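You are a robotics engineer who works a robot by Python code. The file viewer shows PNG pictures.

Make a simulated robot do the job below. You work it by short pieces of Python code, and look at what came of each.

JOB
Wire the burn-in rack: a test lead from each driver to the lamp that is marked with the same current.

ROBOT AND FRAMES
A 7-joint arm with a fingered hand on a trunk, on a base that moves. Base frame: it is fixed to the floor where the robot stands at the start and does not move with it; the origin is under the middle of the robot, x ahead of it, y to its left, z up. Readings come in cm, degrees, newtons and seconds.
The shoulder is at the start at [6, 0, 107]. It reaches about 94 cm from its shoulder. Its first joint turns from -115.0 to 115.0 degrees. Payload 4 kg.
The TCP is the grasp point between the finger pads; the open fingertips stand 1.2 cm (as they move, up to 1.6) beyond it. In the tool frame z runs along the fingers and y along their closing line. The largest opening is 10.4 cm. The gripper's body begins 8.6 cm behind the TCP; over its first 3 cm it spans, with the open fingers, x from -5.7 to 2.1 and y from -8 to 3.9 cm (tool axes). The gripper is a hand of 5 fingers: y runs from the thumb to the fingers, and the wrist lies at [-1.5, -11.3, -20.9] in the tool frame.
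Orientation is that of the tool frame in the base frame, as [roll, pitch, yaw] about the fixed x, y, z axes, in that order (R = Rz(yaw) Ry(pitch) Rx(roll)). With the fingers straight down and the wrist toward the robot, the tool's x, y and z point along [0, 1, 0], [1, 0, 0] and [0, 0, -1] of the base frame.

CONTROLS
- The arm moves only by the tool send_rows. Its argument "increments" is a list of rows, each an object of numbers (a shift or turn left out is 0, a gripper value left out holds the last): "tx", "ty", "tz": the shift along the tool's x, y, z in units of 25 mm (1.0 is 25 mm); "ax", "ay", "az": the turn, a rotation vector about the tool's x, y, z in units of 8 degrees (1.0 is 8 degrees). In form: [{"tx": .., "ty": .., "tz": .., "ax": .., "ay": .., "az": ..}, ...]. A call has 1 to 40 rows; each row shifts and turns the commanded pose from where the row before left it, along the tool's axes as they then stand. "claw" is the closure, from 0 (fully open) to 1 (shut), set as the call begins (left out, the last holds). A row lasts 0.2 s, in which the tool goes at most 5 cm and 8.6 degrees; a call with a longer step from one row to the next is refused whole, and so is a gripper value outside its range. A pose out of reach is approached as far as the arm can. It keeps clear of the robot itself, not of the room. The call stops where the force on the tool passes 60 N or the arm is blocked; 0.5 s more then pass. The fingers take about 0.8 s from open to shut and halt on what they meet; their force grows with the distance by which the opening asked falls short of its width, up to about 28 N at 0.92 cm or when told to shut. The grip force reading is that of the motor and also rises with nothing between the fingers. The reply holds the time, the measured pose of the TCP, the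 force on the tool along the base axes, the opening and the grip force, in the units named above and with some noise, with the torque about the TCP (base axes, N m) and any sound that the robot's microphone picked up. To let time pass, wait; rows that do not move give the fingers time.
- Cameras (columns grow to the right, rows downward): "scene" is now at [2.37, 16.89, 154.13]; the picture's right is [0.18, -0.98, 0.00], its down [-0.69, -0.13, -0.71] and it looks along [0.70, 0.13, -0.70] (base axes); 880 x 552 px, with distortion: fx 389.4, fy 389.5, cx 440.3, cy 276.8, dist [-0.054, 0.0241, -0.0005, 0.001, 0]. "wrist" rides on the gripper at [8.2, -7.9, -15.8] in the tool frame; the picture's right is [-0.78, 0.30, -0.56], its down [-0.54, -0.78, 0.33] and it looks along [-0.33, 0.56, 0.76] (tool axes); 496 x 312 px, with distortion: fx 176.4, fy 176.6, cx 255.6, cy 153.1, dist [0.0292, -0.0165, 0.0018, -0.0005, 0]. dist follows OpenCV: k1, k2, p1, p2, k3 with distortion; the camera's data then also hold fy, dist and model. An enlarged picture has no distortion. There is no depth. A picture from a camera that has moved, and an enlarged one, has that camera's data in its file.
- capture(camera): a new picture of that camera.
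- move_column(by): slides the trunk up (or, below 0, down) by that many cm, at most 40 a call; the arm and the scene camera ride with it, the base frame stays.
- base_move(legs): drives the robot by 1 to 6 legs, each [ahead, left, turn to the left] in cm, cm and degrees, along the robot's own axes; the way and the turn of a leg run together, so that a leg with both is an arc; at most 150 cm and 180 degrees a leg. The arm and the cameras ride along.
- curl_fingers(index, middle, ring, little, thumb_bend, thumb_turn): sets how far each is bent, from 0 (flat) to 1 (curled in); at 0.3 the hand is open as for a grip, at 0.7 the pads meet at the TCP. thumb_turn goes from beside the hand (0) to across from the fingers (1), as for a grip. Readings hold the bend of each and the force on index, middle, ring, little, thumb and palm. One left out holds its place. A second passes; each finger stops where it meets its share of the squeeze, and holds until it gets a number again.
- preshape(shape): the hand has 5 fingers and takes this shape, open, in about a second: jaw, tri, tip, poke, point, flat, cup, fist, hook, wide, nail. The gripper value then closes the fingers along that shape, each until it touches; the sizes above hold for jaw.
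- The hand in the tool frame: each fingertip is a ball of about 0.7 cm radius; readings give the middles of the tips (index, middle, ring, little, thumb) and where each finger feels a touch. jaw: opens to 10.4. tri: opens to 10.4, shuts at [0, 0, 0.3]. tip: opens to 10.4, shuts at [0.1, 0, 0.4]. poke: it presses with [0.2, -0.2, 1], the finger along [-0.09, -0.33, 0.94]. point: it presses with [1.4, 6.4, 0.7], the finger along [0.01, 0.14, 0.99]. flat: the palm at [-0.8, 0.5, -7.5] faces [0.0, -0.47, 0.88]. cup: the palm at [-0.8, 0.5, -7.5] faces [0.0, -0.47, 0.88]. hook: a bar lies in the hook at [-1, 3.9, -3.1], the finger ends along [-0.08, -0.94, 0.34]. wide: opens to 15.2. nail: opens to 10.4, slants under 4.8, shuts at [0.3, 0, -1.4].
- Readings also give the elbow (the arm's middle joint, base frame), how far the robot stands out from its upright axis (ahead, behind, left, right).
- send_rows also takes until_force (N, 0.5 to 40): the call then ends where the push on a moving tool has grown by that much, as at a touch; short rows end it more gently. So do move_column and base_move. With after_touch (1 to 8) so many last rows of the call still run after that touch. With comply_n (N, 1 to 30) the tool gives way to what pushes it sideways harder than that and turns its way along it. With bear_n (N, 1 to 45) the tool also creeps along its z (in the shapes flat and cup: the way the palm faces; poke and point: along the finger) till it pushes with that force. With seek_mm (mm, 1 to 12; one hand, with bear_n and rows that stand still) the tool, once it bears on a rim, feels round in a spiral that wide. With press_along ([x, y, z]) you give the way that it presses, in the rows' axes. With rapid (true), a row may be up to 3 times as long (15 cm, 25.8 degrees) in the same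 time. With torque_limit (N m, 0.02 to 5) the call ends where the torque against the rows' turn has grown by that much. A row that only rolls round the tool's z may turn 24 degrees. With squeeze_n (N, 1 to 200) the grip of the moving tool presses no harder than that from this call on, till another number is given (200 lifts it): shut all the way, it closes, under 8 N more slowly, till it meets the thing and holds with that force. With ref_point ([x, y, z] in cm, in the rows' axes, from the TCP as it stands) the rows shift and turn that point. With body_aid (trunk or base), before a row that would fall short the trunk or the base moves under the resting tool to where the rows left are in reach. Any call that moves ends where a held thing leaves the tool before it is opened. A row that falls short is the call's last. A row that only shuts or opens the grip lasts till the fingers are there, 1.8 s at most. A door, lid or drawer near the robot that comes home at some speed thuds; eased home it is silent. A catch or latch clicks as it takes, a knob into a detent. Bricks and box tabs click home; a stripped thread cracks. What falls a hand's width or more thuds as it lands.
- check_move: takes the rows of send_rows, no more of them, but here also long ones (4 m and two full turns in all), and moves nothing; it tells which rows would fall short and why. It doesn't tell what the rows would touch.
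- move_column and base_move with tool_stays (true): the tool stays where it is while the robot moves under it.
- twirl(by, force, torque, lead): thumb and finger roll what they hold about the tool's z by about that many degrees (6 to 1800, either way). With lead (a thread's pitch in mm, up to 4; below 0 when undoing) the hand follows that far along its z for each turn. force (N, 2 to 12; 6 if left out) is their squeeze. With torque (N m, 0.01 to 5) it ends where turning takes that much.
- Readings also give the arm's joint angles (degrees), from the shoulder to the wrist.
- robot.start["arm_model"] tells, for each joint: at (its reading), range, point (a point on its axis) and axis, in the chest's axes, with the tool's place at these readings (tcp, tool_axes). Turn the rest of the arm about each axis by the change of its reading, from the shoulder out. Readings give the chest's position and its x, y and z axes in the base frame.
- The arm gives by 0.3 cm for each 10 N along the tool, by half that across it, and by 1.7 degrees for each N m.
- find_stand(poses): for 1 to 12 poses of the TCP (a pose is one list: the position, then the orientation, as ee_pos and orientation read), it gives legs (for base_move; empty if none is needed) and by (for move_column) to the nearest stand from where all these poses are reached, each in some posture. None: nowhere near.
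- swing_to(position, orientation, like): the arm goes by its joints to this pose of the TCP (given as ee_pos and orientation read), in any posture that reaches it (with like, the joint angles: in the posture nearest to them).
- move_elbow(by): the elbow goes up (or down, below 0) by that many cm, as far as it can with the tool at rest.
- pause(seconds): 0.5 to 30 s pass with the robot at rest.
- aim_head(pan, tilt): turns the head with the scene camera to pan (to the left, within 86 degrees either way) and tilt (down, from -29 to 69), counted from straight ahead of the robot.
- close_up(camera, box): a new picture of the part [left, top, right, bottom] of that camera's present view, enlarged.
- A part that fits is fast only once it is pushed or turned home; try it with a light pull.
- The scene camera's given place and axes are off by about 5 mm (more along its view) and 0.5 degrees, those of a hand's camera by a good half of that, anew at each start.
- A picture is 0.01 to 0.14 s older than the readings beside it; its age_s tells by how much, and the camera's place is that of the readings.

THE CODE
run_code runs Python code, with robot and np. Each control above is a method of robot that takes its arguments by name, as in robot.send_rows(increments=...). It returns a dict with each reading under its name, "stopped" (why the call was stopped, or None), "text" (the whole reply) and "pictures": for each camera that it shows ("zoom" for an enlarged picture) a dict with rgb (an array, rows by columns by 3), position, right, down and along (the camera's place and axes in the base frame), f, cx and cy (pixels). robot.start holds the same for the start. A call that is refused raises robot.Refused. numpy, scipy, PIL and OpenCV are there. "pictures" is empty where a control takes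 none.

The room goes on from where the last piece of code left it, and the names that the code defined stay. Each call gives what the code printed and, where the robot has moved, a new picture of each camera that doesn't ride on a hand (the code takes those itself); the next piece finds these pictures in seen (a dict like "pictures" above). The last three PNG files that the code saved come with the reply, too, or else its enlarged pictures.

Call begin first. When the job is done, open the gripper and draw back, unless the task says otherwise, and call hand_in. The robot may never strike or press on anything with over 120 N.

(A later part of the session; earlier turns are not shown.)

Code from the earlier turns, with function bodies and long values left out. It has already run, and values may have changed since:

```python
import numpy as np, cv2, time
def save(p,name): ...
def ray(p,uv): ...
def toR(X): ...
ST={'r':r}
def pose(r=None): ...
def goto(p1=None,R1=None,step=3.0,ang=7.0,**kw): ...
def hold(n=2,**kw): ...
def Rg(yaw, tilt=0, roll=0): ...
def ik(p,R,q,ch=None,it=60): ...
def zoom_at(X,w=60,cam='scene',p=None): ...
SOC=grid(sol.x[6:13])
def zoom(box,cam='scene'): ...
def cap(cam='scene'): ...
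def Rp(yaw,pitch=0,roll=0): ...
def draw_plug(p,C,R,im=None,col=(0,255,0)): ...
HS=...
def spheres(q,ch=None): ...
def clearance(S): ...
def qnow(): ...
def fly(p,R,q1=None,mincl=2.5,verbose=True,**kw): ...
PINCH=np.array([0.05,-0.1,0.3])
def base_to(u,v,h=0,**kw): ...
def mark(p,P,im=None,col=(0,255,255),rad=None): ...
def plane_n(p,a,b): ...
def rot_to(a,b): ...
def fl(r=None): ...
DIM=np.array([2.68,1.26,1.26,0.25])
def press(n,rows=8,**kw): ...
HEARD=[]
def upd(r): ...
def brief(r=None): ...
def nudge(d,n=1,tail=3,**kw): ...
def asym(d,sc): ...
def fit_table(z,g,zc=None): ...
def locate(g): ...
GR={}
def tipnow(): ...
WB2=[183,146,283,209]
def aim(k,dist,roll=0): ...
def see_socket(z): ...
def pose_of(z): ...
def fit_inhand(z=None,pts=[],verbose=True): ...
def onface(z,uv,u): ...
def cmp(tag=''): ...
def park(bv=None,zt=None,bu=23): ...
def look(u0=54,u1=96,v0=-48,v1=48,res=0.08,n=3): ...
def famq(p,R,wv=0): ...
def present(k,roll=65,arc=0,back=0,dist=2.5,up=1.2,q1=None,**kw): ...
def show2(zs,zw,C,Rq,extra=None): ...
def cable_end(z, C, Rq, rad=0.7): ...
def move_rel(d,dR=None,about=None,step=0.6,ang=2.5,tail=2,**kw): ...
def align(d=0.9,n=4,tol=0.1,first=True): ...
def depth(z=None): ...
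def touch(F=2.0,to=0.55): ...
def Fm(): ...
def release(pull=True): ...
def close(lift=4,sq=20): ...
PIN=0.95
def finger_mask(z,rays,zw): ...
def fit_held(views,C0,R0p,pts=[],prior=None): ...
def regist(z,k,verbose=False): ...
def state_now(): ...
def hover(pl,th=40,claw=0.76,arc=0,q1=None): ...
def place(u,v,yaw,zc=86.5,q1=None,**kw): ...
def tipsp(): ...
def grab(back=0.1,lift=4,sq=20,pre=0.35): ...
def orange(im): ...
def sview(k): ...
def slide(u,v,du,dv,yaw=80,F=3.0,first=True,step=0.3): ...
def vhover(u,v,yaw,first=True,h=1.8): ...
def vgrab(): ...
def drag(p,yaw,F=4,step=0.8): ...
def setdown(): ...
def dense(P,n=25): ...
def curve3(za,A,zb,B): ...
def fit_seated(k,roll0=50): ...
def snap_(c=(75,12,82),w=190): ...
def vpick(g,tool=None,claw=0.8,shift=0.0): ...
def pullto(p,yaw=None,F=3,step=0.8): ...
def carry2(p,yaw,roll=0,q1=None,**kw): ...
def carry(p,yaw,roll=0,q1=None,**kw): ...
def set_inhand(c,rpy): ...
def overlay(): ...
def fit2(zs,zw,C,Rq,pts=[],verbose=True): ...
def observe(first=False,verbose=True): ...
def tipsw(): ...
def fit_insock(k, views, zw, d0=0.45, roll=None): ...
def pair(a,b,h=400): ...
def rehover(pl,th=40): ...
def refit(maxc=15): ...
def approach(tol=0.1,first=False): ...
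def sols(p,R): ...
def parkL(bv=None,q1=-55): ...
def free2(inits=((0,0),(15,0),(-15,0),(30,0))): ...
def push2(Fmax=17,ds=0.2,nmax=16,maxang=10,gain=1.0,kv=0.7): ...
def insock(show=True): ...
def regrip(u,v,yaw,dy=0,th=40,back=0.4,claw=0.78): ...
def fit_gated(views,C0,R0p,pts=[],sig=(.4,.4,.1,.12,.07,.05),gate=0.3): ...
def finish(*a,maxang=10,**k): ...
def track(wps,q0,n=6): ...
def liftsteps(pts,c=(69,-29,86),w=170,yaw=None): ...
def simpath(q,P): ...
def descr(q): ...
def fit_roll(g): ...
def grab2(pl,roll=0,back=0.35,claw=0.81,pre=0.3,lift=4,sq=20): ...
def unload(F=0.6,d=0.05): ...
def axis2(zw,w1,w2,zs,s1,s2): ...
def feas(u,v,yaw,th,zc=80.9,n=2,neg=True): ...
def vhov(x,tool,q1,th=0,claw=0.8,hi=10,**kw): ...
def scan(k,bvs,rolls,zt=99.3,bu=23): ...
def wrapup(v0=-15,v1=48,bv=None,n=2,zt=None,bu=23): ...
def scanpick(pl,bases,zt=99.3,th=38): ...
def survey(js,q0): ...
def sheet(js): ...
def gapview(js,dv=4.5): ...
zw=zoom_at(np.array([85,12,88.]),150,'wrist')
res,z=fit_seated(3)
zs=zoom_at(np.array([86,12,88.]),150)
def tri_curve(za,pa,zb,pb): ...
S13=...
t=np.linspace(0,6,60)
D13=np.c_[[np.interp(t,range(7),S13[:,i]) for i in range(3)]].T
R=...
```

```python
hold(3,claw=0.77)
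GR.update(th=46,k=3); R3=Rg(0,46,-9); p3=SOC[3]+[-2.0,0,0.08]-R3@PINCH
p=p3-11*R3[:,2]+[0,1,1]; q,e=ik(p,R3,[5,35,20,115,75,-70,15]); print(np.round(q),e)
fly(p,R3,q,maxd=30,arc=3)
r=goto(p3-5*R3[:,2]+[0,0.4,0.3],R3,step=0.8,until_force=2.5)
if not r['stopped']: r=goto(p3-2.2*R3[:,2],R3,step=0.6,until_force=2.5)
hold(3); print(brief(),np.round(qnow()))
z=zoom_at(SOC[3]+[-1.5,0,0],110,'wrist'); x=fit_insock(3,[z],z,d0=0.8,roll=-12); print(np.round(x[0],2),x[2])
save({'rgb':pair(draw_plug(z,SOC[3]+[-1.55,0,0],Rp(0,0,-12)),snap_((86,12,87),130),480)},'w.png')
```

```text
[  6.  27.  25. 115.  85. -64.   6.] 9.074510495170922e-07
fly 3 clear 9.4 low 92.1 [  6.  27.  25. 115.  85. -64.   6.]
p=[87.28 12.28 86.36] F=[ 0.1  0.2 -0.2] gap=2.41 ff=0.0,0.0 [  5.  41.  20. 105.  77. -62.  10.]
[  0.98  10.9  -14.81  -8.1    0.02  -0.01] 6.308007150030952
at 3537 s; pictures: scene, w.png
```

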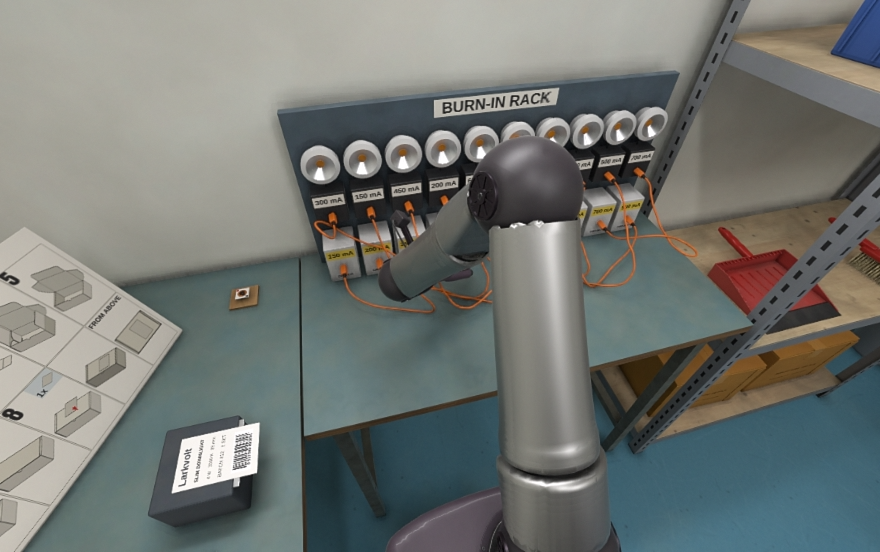

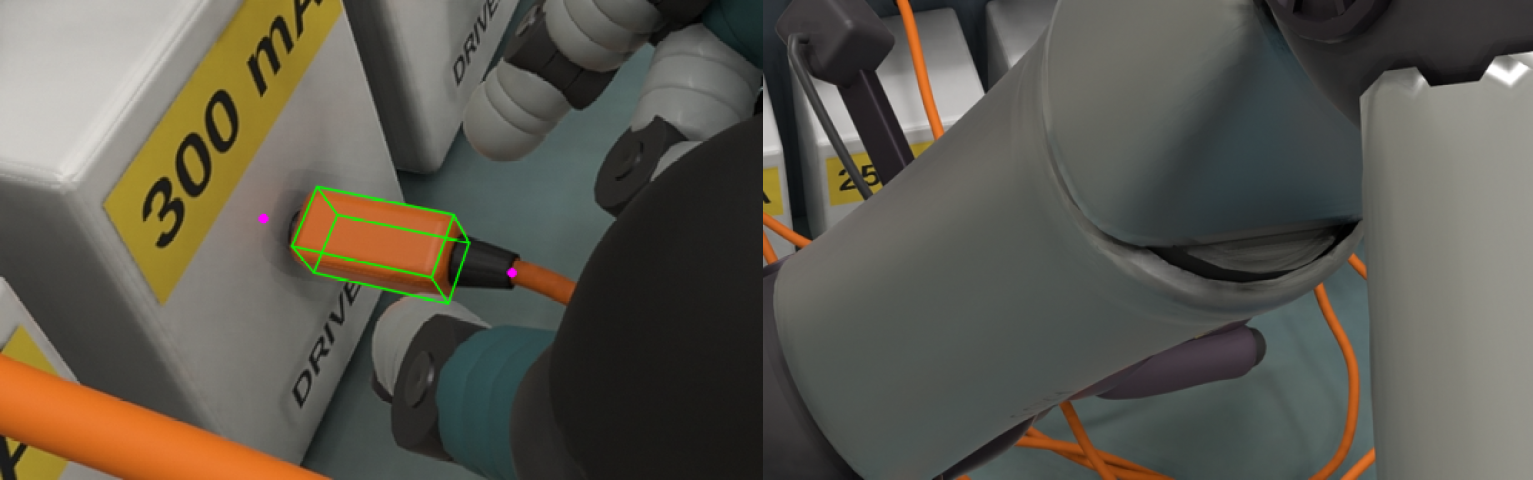

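```python
r=goto(p3,R3,step=0.4,until_force=2.5); hold(3); print(brief())
im0=zoom_at(SOC[3]+[-1.2,0,0],70,'wrist')['rgb']
hold(7,claw=1.0,squeeze_n=8); print(brief(),np.round(tipsw()-SOC[3],2).ravel())
for i in range(3):
    F=Fm()*[0,1,1]
    if np.linalg.norm(F)<1.5: break
    nudge(np.clip(F*0.03,-0.2,0.2),n=2); print(brief())
hold(5,claw=1.0,squeeze_n=20); print(brief())
im1=zoom_at(SOC[3]+[-1.2,0,0],70,'wrist')['rgb']; n0=len(HEARD)
for i in range(9):
    nudge([0.13,0,0],n=1,tail=3); F=Fm(); print(np.round(F,1),np.round(tipsw()-SOC[3],2).ravel())
    if -F[0]>12.5 or np.abs(F[1:]).max()>7: break
im2=zoom_at(SOC[3]+[-1.2,0,0],70,'wrist')['rgb']
save({'rgb':np.hstack([im0,im1,im2])},'w.png'); print(HEARD[n0:])
```

```text
p=[88.79 12.14 84.67] F=[-0.  -0.2  0.1] gap=2.41 ff=0.0,0.0
p=[88.81 12.13 84.65] F=[ 0.1 -0.5  0. ] gap=0.88 ff=7.7,7.1 [-1.98 -1.12  0.12 -2.09  1.24 -0.26]
p=[88.8  12.13 84.67] F=[ 0.1 -0.6  0. ] gap=0.7 ff=18.7,18.2
[-1.2 -0.2  0.2] [-1.97 -1.15  0.15 -2.06  1.08 -0.16]
[-3.5 -0.3 -0.2] [-1.98 -1.21  0.25 -2.16  1.02 -0.01]
[-5.8  0.4  0. ] [-1.78 -1.32  0.15 -2.03  0.79 -0.16]
[-8.8  0.4  0.1] [-1.79 -1.4   0.18 -2.    0.84 -0.12]
[-9.7 -0.2  0.2] [-1.53 -1.39  0.27 -1.74  0.85 -0.03]
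[-10.9   0.1  -0.5] [-1.5  -1.38  0.24 -1.6   0.9  -0.03]
[-14.7   0.3  -0. ] [-1.67 -1.25  0.12 -1.77  1.02 -0.15]
[]
at 3550 s; pictures: scene, w.png
```

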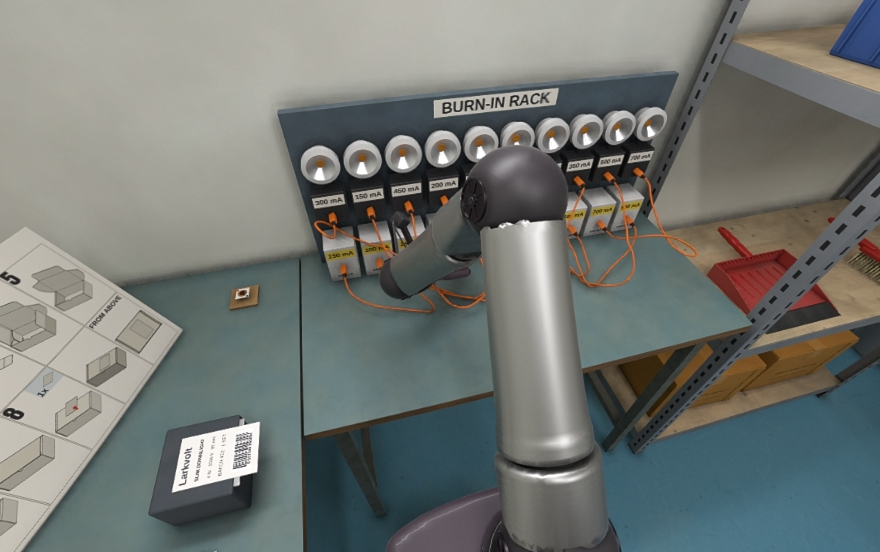

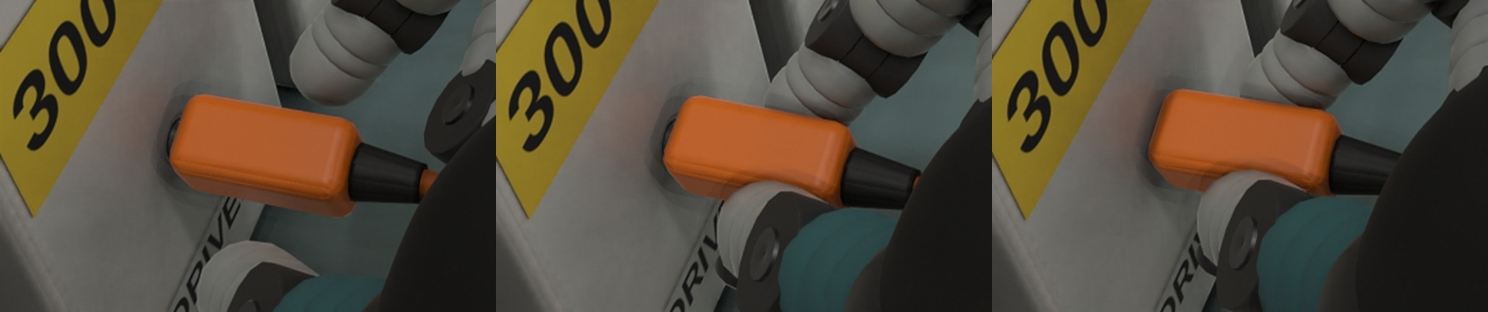

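```python
for i in range(10):
    F=Fm()
    if F[0]>1.5: break
    nudge([-min(0.2,max(0.08,(2.2-F[0])*0.04)),0,0],n=1,tail=3); print(np.round(Fm(),1),end=' ')
im1=zoom_at(SOC[3]+[-1.2,0,0],70,'wrist')['rgb']
nudge([0.1,0,0],tail=2); hold(5,claw=0.77); print(brief())
im2=zoom_at(SOC[3]+[-1.2,0,0],70,'wrist')['rgb']
r=goto(p3-5*R3[:,2]+[0,0.4,0.3],R3,step=0.6,until_force=2.5)
if not r['stopped']: r=goto(p3-12*R3[:,2]+[0,1,1.5],R3,step=0.8,until_force=2.5)
hold(2); print(brief(),HEARD[n0:])
save({'rgb':np.hstack([im1,im2,zoom([0,0,496,312],'wrist')['rgb']])},'w.png')
```

```text
[-11.9   0.8   0.2] [-9.7  0.1  0.2] [-4.8  1.   0.1] [-1.1  1.6 -0.1] [ 2.8  2.2 -0.3] p=[88.82 11.89 84.61] F=[ 0.5  0.3 -0.3] gap=2.35 ff=0.0,0.0
p=[79.98 14.37 94.48] F=[-0.1  0.1 -0. ] gap=2.35 ff=0.0,0.0 []
at 3564 s; pictures: scene, w.png
```

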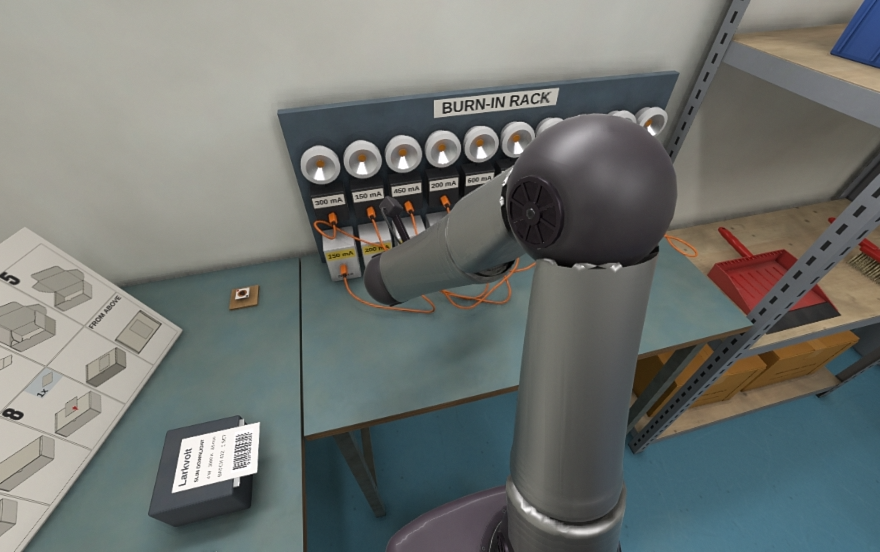

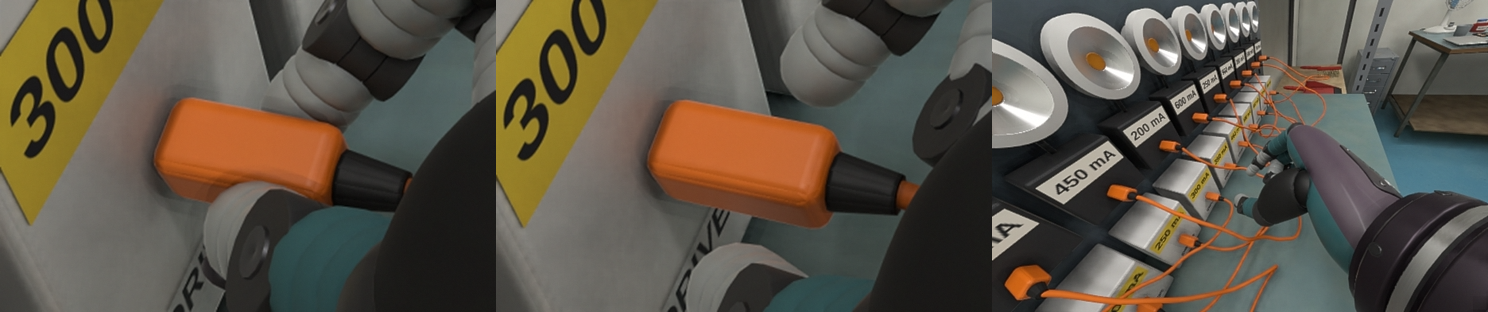

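```python
r=goto([78,14,103],None,step=1.2,until_force=3)
R=Rg(0,20,20); p=np.array([82,22.7,103.]); q,e=ik(p,R,[18,25,41,85,137,-68,-50]); fly(p,R,q,maxd=30)
a=gapview([2,3,4],dv=2.6)
goto([82,6.7,104]); print(base_to(23,-8))
b=gapview([5,6,7,8,9],dv=2.6)
save({'rgb':a},'a.png'); save({'rgb':b},'b.png')
```

```text
fly 2 clear 10.4 low 101.4 [ 19.  23.  42.  84. 140. -73. -50.]
2 [ 90.3  23.9 121.5] 4.0
3 [ 90.3  15.9 121.6] 3.9
4 [ 90.2   7.9 121.6] 4.0
[22.94 -8.43  0.45]
5 [ 90.4  -0.2 121.7] 3.9
6 [ 90.3  -8.  121.6] 3.9
7 [ 90.2 -16.  121.6] 3.9
8 [ 90.4 -24.  121.5] 4.1
9 [ 90.3 -32.1 121.7] 3.9
at 3588 s; pictures: scene, a.png, b.png
```

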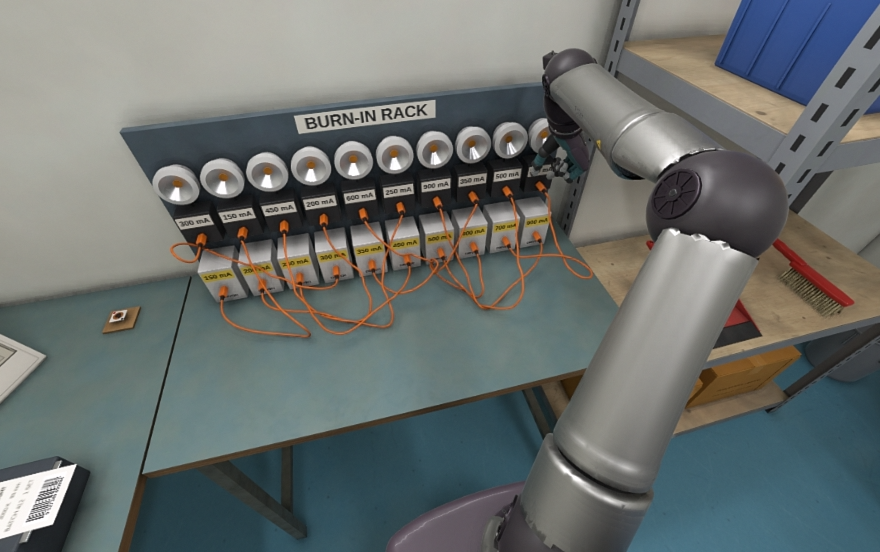

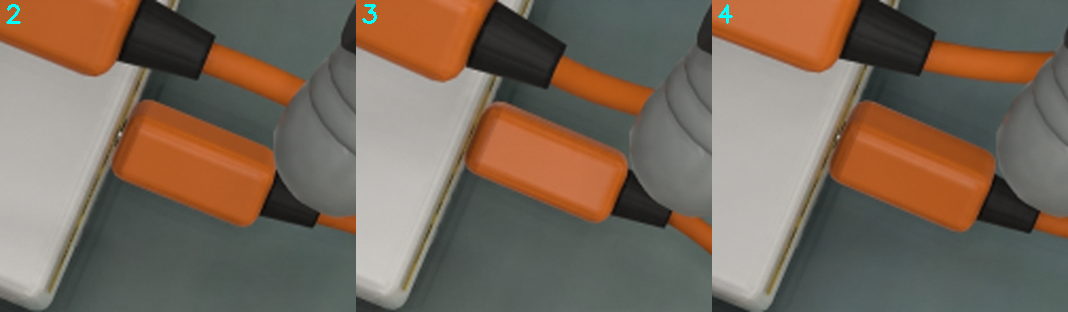

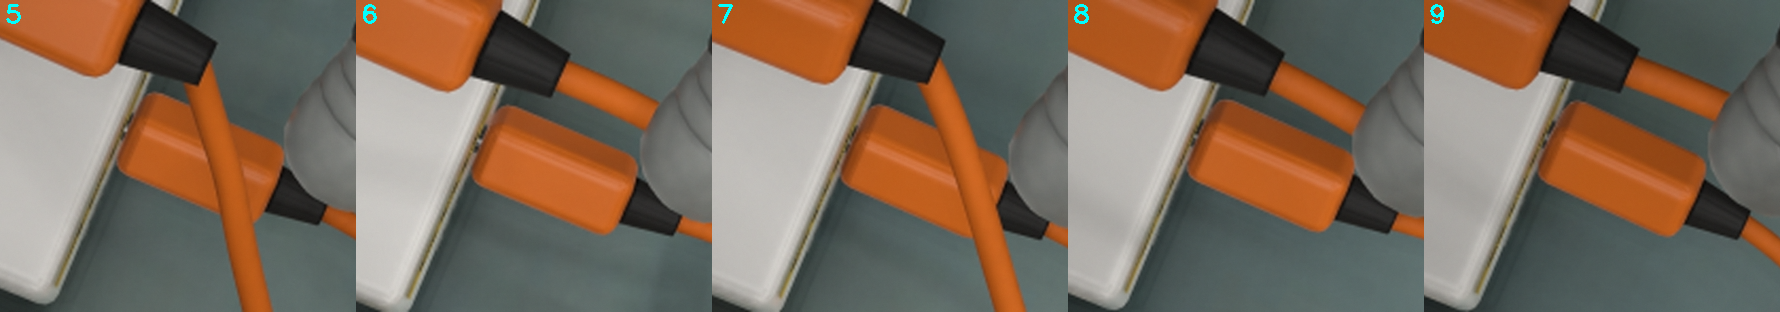

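```python
print(HEARD); print(sum('snap' in str(h[1]) for h in HEARD))
goto([80,-30,104],None,step=1.5); park(5); upd(robot.aim_head(pan=-15,tilt=38))
res,z=fit_seated(14); print(res); save(z,'w.png')
```

```text
[(326.5, 'snap'), (399.5, 'snap'), (547.3, 'snap'), (615.2, 'snap'), (729.6, 'pop'), (973.0, 'thud'), (1228.0, 'snap'), (1322.3, 'snap'), (1391.9, 'snap'), (1670.7, 'snap'), (1963.6, 'snap'), (2066.8, 'snap'), (2226.8, 'snap'), (2376.4, 'snap'), (2623.9, 'snap'), (2854.1, 'snap'), (2987.6, 'snap'), (3158.2, 'snap'), (3228.9, 'snap'), (3306.0, 'snap'), (3380.2, 'snap'), (3461.0, 'snap')]
20
base [23.36  5.47  0.55]
(np.float64(189.2248281084525), np.float64(61.11005054683889), np.float64(0.11552214953058104))
at 3598 s; pictures: scene, w.png
```

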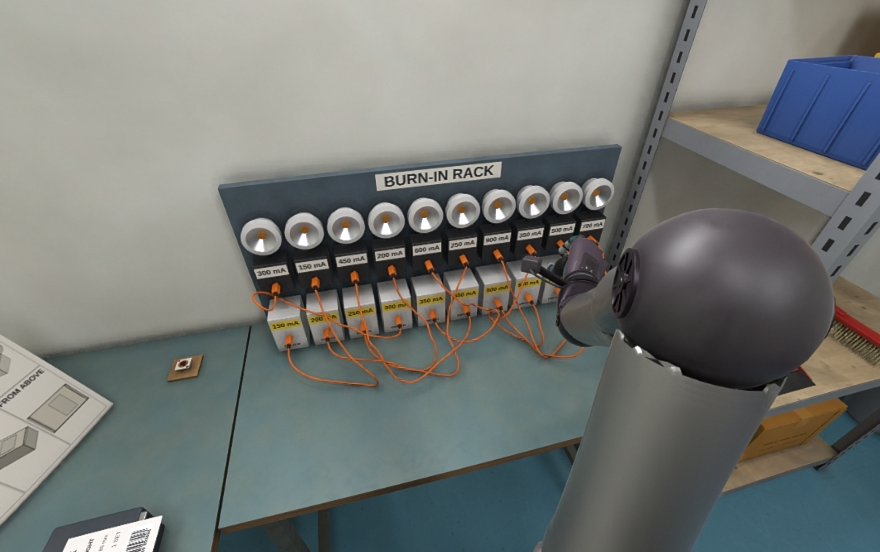

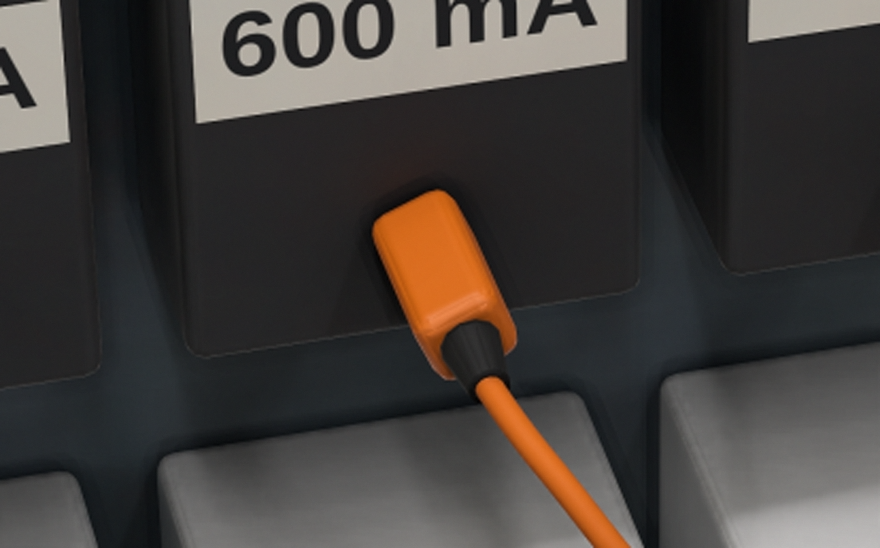

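```python
def gapim(k,w=46): 
    z=zoom_at(SOC[k]+[-0.9,0,0],w,'wrist'); return z['rgb'][:,70:426]
def rp_go(k,roll,tilt,q0=None,claw=0.77,far=9,off=(0,0,1.0),**kw):
    hold(3,claw=claw); GR.update(th=tilt,k=k); R=Rg(0,tilt,roll); p=SOC[k]+[-1.85,0,0]+0.05*Rp(0,0,roll)[:,2]-R@PINCH; GR['rp']=(p,R,far,np.array(off,float))
    ps=p-far*R[:,2]+off; q=famq(ps,R,0) if q0 is None else q0
    fly(ps,R,q,maxd=30,**kw)
    r=goto(p-2.2*R[:,2],R,step=0.7,until_force=2.5); hold(2); print(brief(),np.round(qnow()),'cl %.1f'%clearance(spheres(qnow()))[6:].min())
    if r['stopped']: raise Exception('touched')
    z=zoom_at(SOC[k]+[-1.5,0,0],110,'wrist'); GR['imh']=draw_plug(z,SOC[k]+[-1.43,0,0],Rp(0,0,roll)); save({'rgb':GR['imh']},'w.png')
def rp_press(Fp=12.5,pull=0):
    p,R,far,off=GR['rp']; k=GR['k']; ims=[]; n0=len(HEARD)
    r=goto(p,R,step=0.4,until_force=2.5); hold(2)
    if r['stopped']: print(brief()); raise Exception('touched')
    ims.append(gapim(k)); hold(7,claw=1.0,squeeze_n=8)
    for i in range(3):
        F=Fm()*[0,1,1]
        if np.linalg.norm(F)<1.5: break
        nudge(np.clip(F*0.03,-0.2,0.2),n=2)
    hold(5,claw=1.0,squeeze_n=20); print(brief(),np.round(tipsw()-SOC[k],2).ravel())
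    if ST['r']['finger_gap']<0.3: raise Exception('missed')
    for i in range(9):
        nudge([0.13,0,0],n=1,tail=3); F=Fm(); print(np.round(F,1),end=' ')
        if -F[0]>Fp or np.abs(F[1:]).max()>7 or (tipsw()[:,0].max()-SOC[k][0])>-1.0: break
    ims.append(gapim(k)); print('|',end=' ')
    for i in range(10):
        F=Fm()
        if F[0]>-3: break
        nudge([-min(0.2,max(0.08,(-1-F[0])*0.04)),0,0],n=1,tail=3); print(np.round(Fm(),1),end=' ')
    ims.append(gapim(k)); GR['ims']=ims; print(HEARD[n0:])
def rp_off():
    p,R,far,off=GR['rp']; hold(5,claw=0.77); GR['ims'].append(gapim(GR['k']))
    r=goto(p-2.5*R[:,2],R,step=0.6,until_force=2.5)
    if not r['stopped']: r=goto(p-far*R[:,2]+off,R,step=0.8,until_force=2.5)
    hold(1); print(brief()); save({'rgb':np.hstack(GR['ims'])},'p.png')
    if r['stopped']: raise Exception('snag')
rp_go(14,58,40,q0=[60,45,78,95,130,-50,-40])
```

```text
fly 5 clear 6.6 low 98.1 [ 70.  48.  83.  92. 135. -50. -44.]
p=[90.49  2.66 97.35] F=[ 0.5 -0.   0.2] gap=2.35 ff=0.1,0.0 [ 58.  51.  76.  89. 129. -46. -37.] cl 5.1
at 3610 s; pictures: scene, w.png
```

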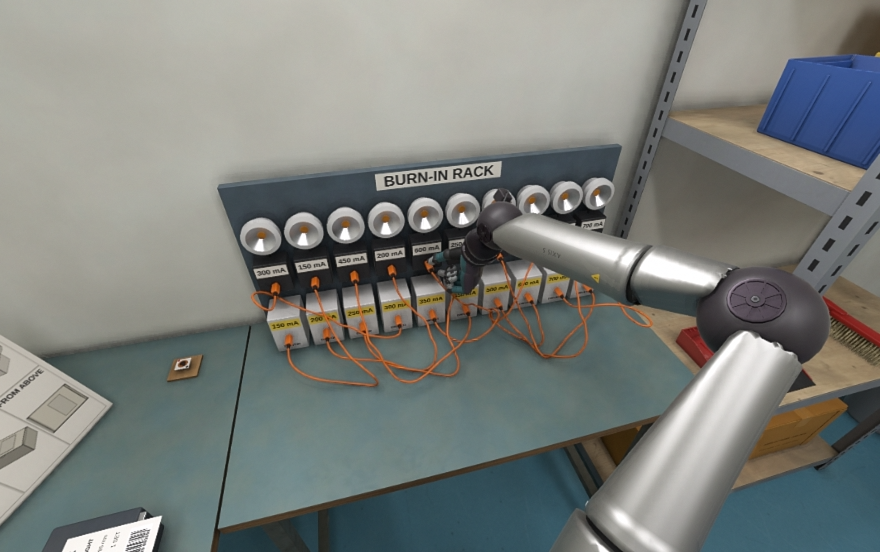

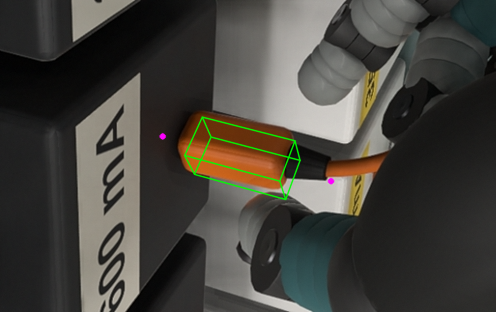

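```python
rp_press(); rp_off()
```

```text
p=[92.23  3.7  96.38] F=[-0.1 -0.4  0.2] gap=0.31 ff=19.9,19.0 [-1.45 -0.64 -1.11 -1.73  0.42  0.68]
[-1.3 -0.4 -0.2] [-5.1 -1.  -0. ] [-6.   0.1  0.2] [-8.3 -0.3  0.1] [-10.9  -0.3  -0.3] [-12.6   0.4  -0.1] | [-8.4  0.1  0. ] [-4.8 -0.1  0. ] [-2.  -0.2 -0.3] []
p=[ 86.32  -2.08 101.16] F=[-0.1 -0.3  0. ] gap=2.74 ff=0.0,0.0
at 3631 s; pictures: scene, p.png
```

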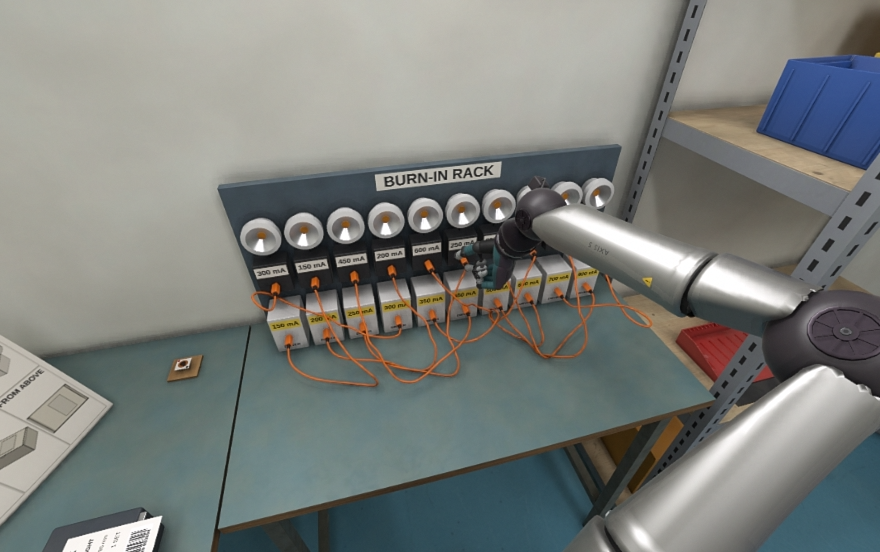

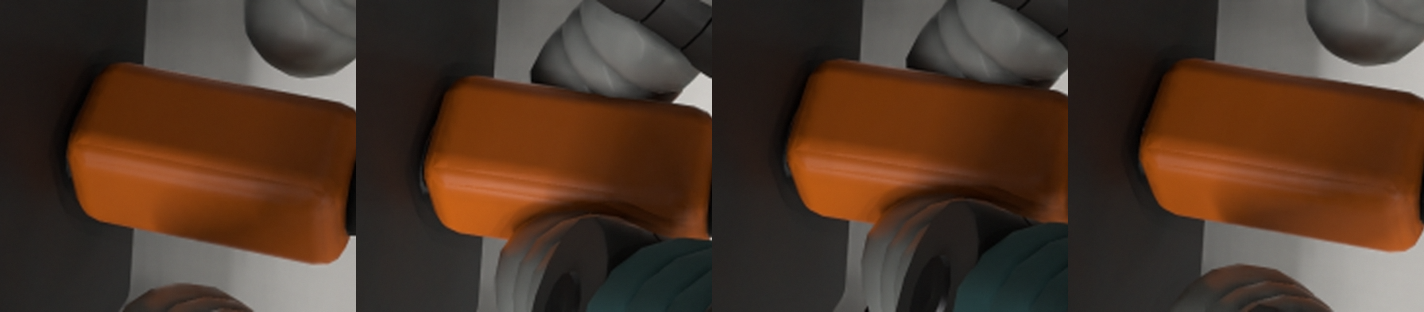

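```python
print('heard' in ST['r'])
p0=pose()[0]; goto([78,p0[1]+2,103],None,step=1.5); print(base_to(23,16)); upd(robot.aim_head(pan=-15,tilt=46))
R=Rg(0,46,-9); p=np.array([77,14,100.]); fly(p,R,[8,20,25,110,90,-70,0],maxd=30)
rp_go(3,-9,46,q0=[6,27,25,115,85,-64,6],far=11,off=(0,1,1))
```

```text
False
[22.94 16.16  0.55]
fly 3 clear 15.2 low 98.7 [  8.  13.  29. 118.  96. -63.  -5.]
fly 1 clear 9.3 low 92.0 [  5.  27.  26. 114.  86. -65.   6.]
p=[87.34 11.9  86.26] F=[ 0.   0.  -0.4] gap=2.74 ff=0.1,0.0 [  5.  42.  21. 104.  77. -64.  10.] cl 7.6
at 3647 s; pictures: scene, w.png
```

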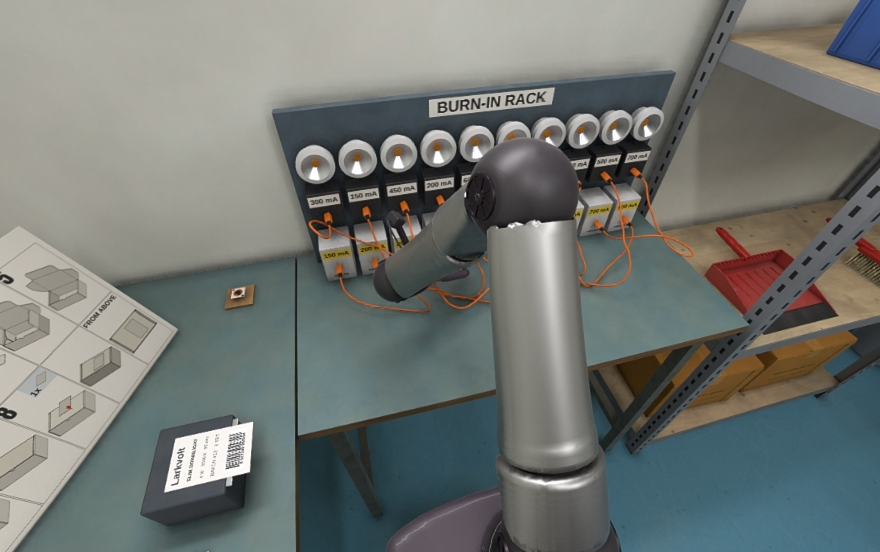

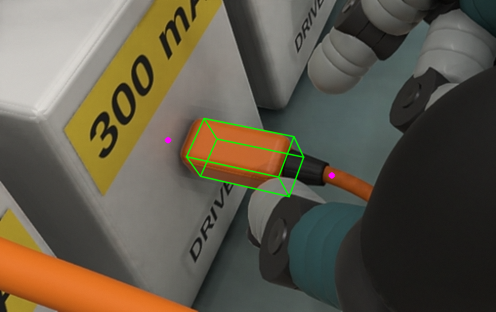

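```python
p,R,far,off=GR['rp']; p=p+[0.25,0.1,0]; GR['rp']=(p,R,far,off); n0=len(HEARD)
r=goto(p,R,step=0.4,until_force=2.5); hold(2); print(brief()); hold(7,claw=1.0,squeeze_n=8)
for i in range(3):
    F=Fm()*[0,1,1]
    if np.linalg.norm(F)<1.2: break
    nudge(np.clip(F*0.03,-0.2,0.2),n=2)
hold(5,claw=1.0,squeeze_n=20); print(brief(),np.round(tipsw()-SOC[3],2).ravel())
ims=[gapim(3,60)]; Fl=0
for i in range(8):
    nudge([-0.1,0,0],n=1,tail=3); F=Fm(); print(np.round(F,1),np.round(tipsw()-SOC[3],2).ravel()); ims.append(gapim(3,60))
    if len(HEARD)>n0 or F[0]>10 or (F[0]<Fl-1.5): break
    Fl=F[0]
save({'rgb':np.hstack([ims[0]]+ims[1:][-4:])},'w.png')
```

```text
p=[89.27 12.44 84.7 ] F=[-0.4  0.2  0.2] gap=2.74 ff=0.0,0.1
p=[89.3  12.29 84.65] F=[ 0.2 -1.8  0.3] gap=0.94 ff=19.4,18.1 [-1.47 -1.17  0.18 -1.7   1.01 -0.06]
[ 2.1 -1.2 -0.2] [-1.5  -1.18  0.19 -1.65  0.97 -0.01]
[ 3.4 -1.4  0.1] [-1.53 -1.07  0.04 -1.66  0.95 -0.  ]
[ 5.2 -1.3 -0.1] [-1.56 -1.01  0.16 -1.68  1.    0.12]
[ 5.8 -1.7 -0.4] [-1.58 -1.03  0.17 -1.7   1.09  0.16]
[ 8.1 -1.8  0.2] [-1.62 -0.96  0.06 -1.71  1.14 -0.08]
[ 8.1 -2.1  0. ] [-1.79 -0.91  0.07 -1.92  1.09  0.07]
[ 7.9 -1.2 -0.1] [-1.9  -1.03  0.08 -2.03  0.96  0.09]
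[ 8.1 -1.5 -0.1] [-1.95 -1.01  0.11 -2.15  1.01 -0.05]
at 3661 s; pictures: scene, w.png
```

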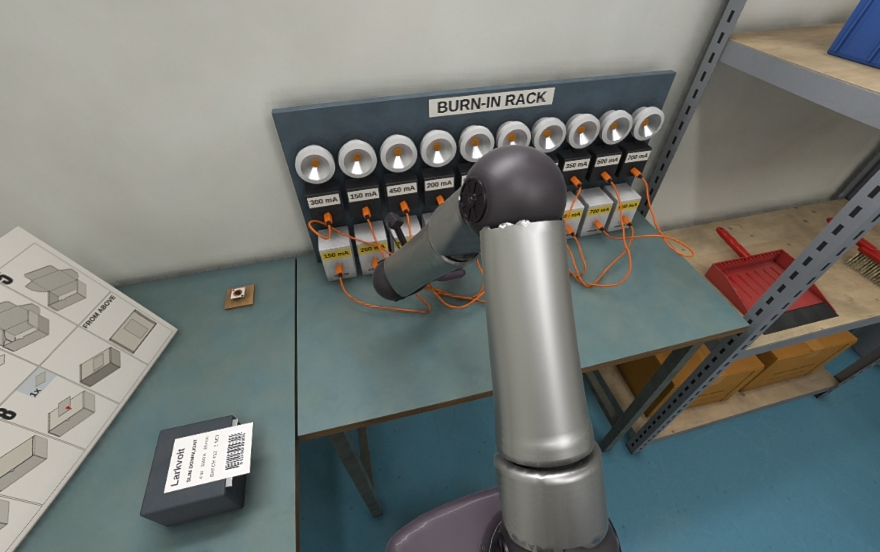

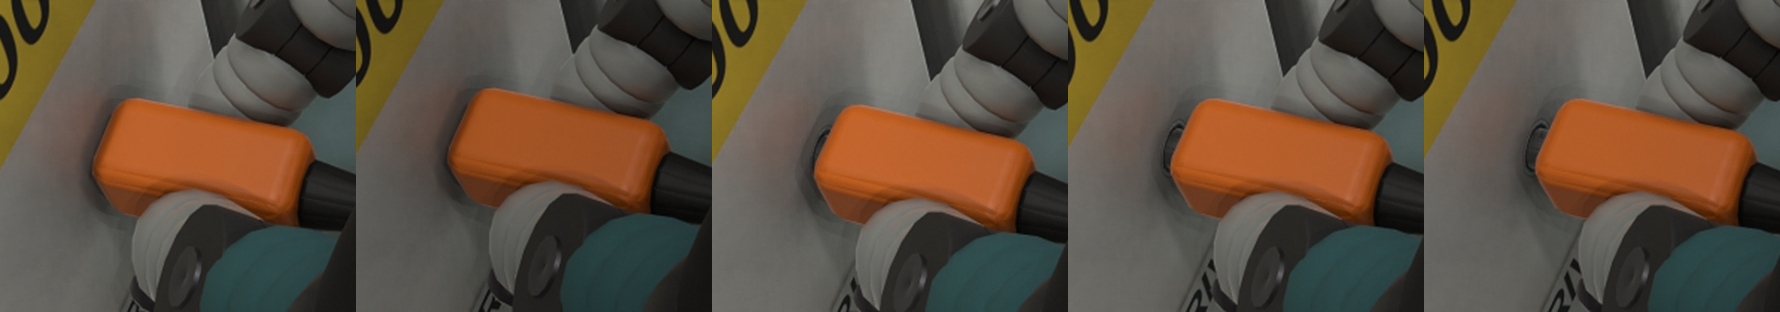

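```python
ims=[]
for i in range(5):
    nudge([-0.1,0,0],n=1,tail=3); F=Fm(); print(np.round(F,1),np.round(tipsw()-SOC[3],2).ravel(),brief()[-26:]); ims.append(gapim(3,60))
    if len(HEARD)>n0 or F[0]>10 or F[0]<5: break
save({'rgb':np.hstack(ims[-4:])},'w.png')
```

```text
HEARD 3662.2 pop
[ 0.  -0.4 -0.3] [-2.25 -1.01  0.38 -3.11  1.03 -0.4 ] 0.3] gap=0.68 ff=19.1,19.1
at 3662 s; pictures: scene, w.png
```

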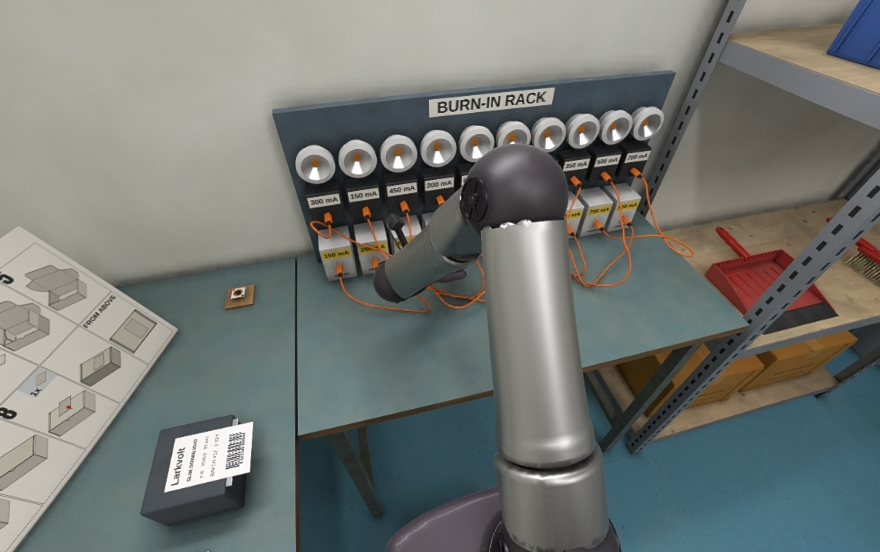

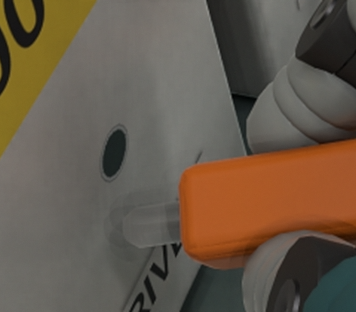

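```python
nudge([-1.0,0.3,0],n=3,tail=3); print(brief(),tipsp().ravel())
GR['tips0']=np.array(ST['r']['fingertips'])[[0,4]]; GR['dz']=-0.2; GR.pop('C_t',None)
z=zoom(WB2,'wrist'); zf=zoom([0,0,496,312],'wrist')
save({'rgb':pair(z,zf,500)},'w.png'); print(ST['r']['touch'],ST['r']['fingertips'])
```

```text
p=[87.43 12.52 84.88] F=[-0.1 -0.1 -0.3] gap=0.67 ff=19.3,19.5 [ 0.39 -1.08 -0.24 -0.37  0.94 -0.6 ]
[[-0.15, 0.78, 0.37], None, None, None, [-0.49, -0.52, 0.23]] [[0.1, 1.08, 0.45], [-0.82, -0.2, -5.94], [-2.51, -0.39, -6.61], [-3.74, -0.56, -6.98], [-0.69, -0.94, 0.15]]
at 3667 s; pictures: scene, w.png
```

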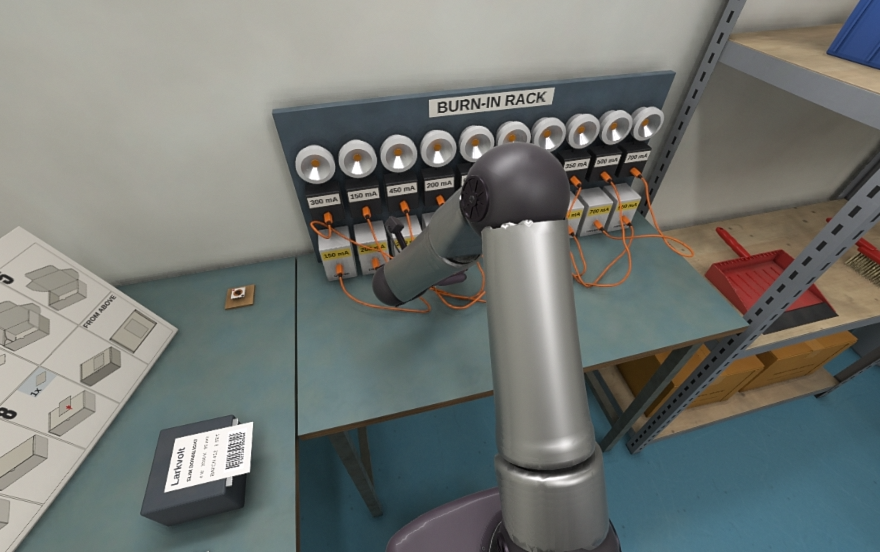

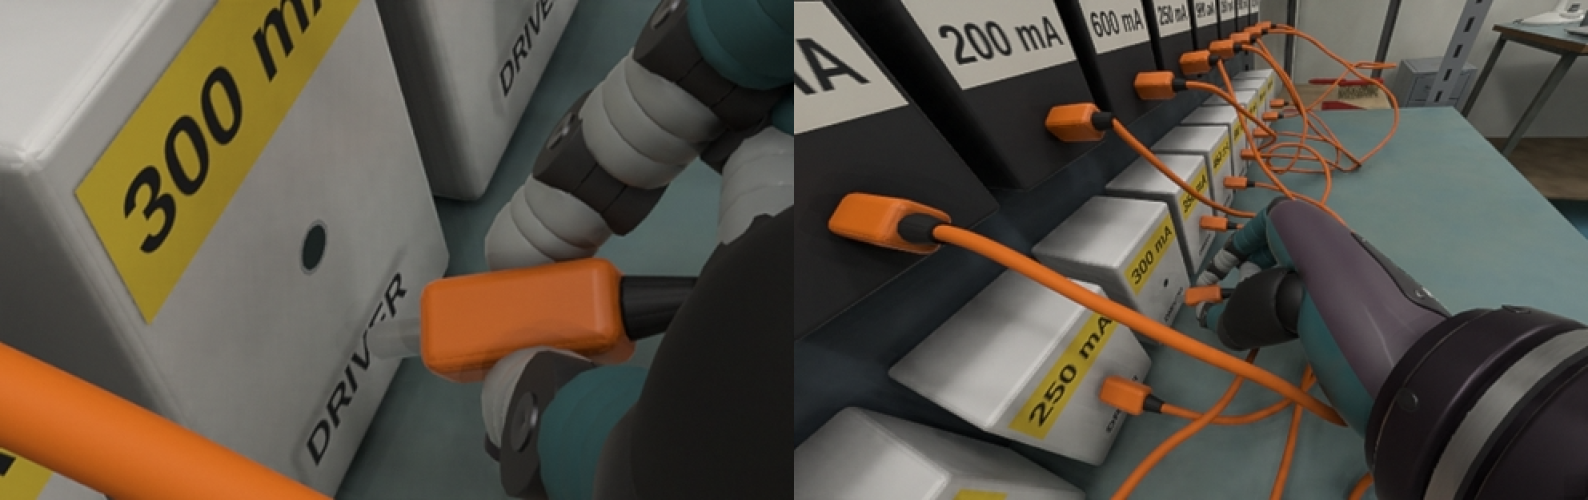

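```python
ims=[]
for s in (13,9,6):
    hold(6,claw=1.0,squeeze_n=s); t=tipsp(); print(s,brief(),t.ravel()); ims.append(zoom(WB2,'wrist')['rgb'])
    if abs(t[0,0]-t[1,0])<0.25: break
save({'rgb':np.hstack(ims)},'w.png')
```

```text
13 p=[87.43 12.51 84.87] F=[-0.   0.1 -0. ] gap=0.55 ff=13.9,13.7 [ 0.34 -1.25 -0.19 -0.29  0.93 -0.57]
9 p=[87.43 12.52 84.87] F=[0.1 0.2 0.1] gap=0.49 ff=10.1,10.1 [ 0.34 -1.25 -0.19  0.05  1.01 -0.42]
6 p=[87.43 12.51 84.87] F=[-0.2  0.1  0.1] gap=0.56 ff=6.6,6.8 [ 0.34 -1.25 -0.19 -0.01  1.15 -0.4 ]
at 3671 s; pictures: scene, w.png
```

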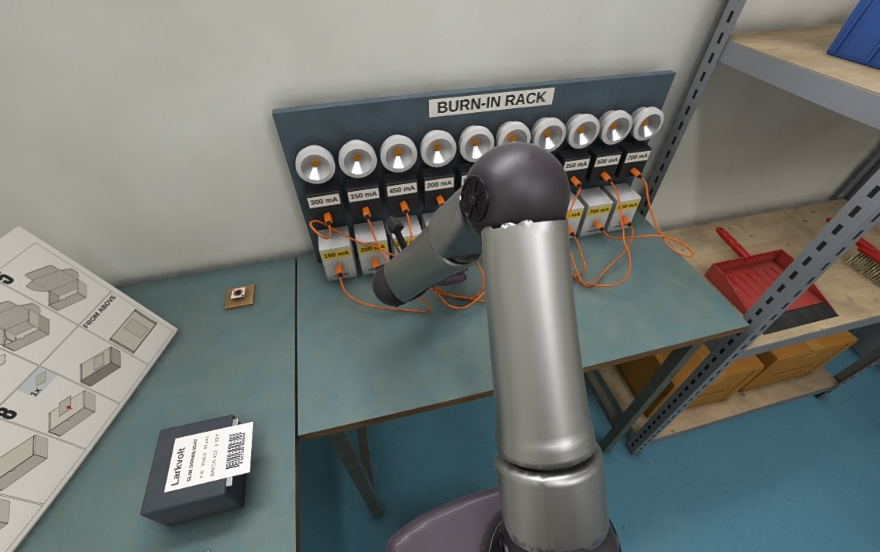

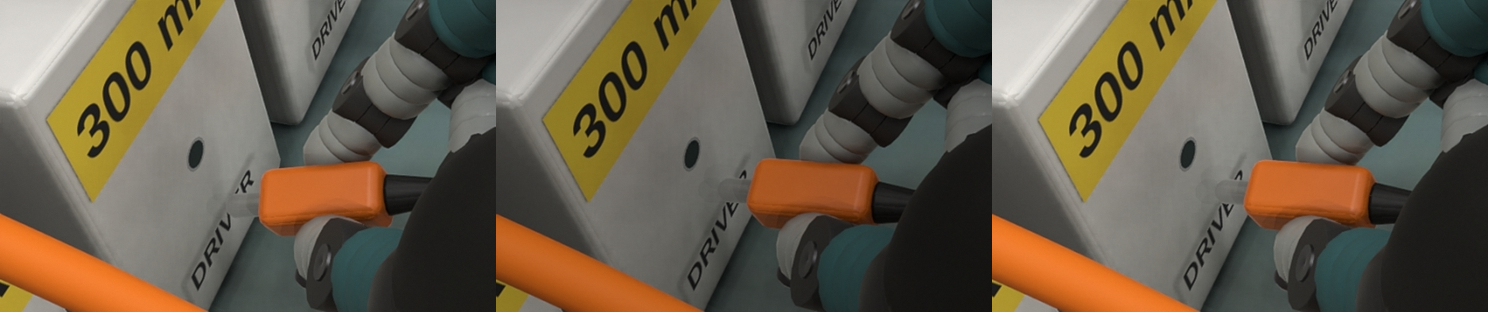

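```python
hold(4,claw=1.0,squeeze_n=9); print(brief(),tipsp().ravel())
GR['tips0']=np.array(ST['r']['fingertips'])[[0,4]]; GR['dz']=-0.26; GR.pop('C_t',None); GR['k']=3
im=refit(); 
def wobs(k=3):
    zw0=zoom(WB2,'wrist'); zw,dw=regist(zw0,k); _,C,Rq=fit_inhand(zw); T=C+Rq[:,0]*(DIM[0]/2+PIN)
    print('reg',np.round(dw,2),'tip-soc',np.round(T-SOC[k],2),'axis',np.round(Rq[:,0],3))
    GR['T']=T; return T,Rq[:,0],draw_plug(zw,C,Rq)
T,a,im2=wobs()
save({'rgb':pair(im,zoom_at(SOC[3]+[-1.5,0,0],60,'wrist'),450)},'w.png')
```

```text
p=[87.43 12.51 84.87] F=[-0.1  0.2 -0.1] gap=0.62 ff=8.8,8.8 [ 0.48 -1.15 -0.2  -0.06  1.03 -0.42]
in hand [ 0.43 -0.01 -0.37] rpy [-17.  -0.  15.] cost 6 mid [ 0.21 -0.06 -0.31] lag [ 0.09  0.06 -0.08]
in hand [ 0.43 -0.01 -0.37] rpy [-17.  -0.  15.] cost 6 mid [ 0.21 -0.06 -0.31] lag [ 0.09  0.   -0.04]
reg [ 0.   -0.06  0.04] tip-soc [-0.97  0.98 -0.09] axis [ 0.96  0.26 -0.04]
at 3672 s; pictures: scene, w.png
```

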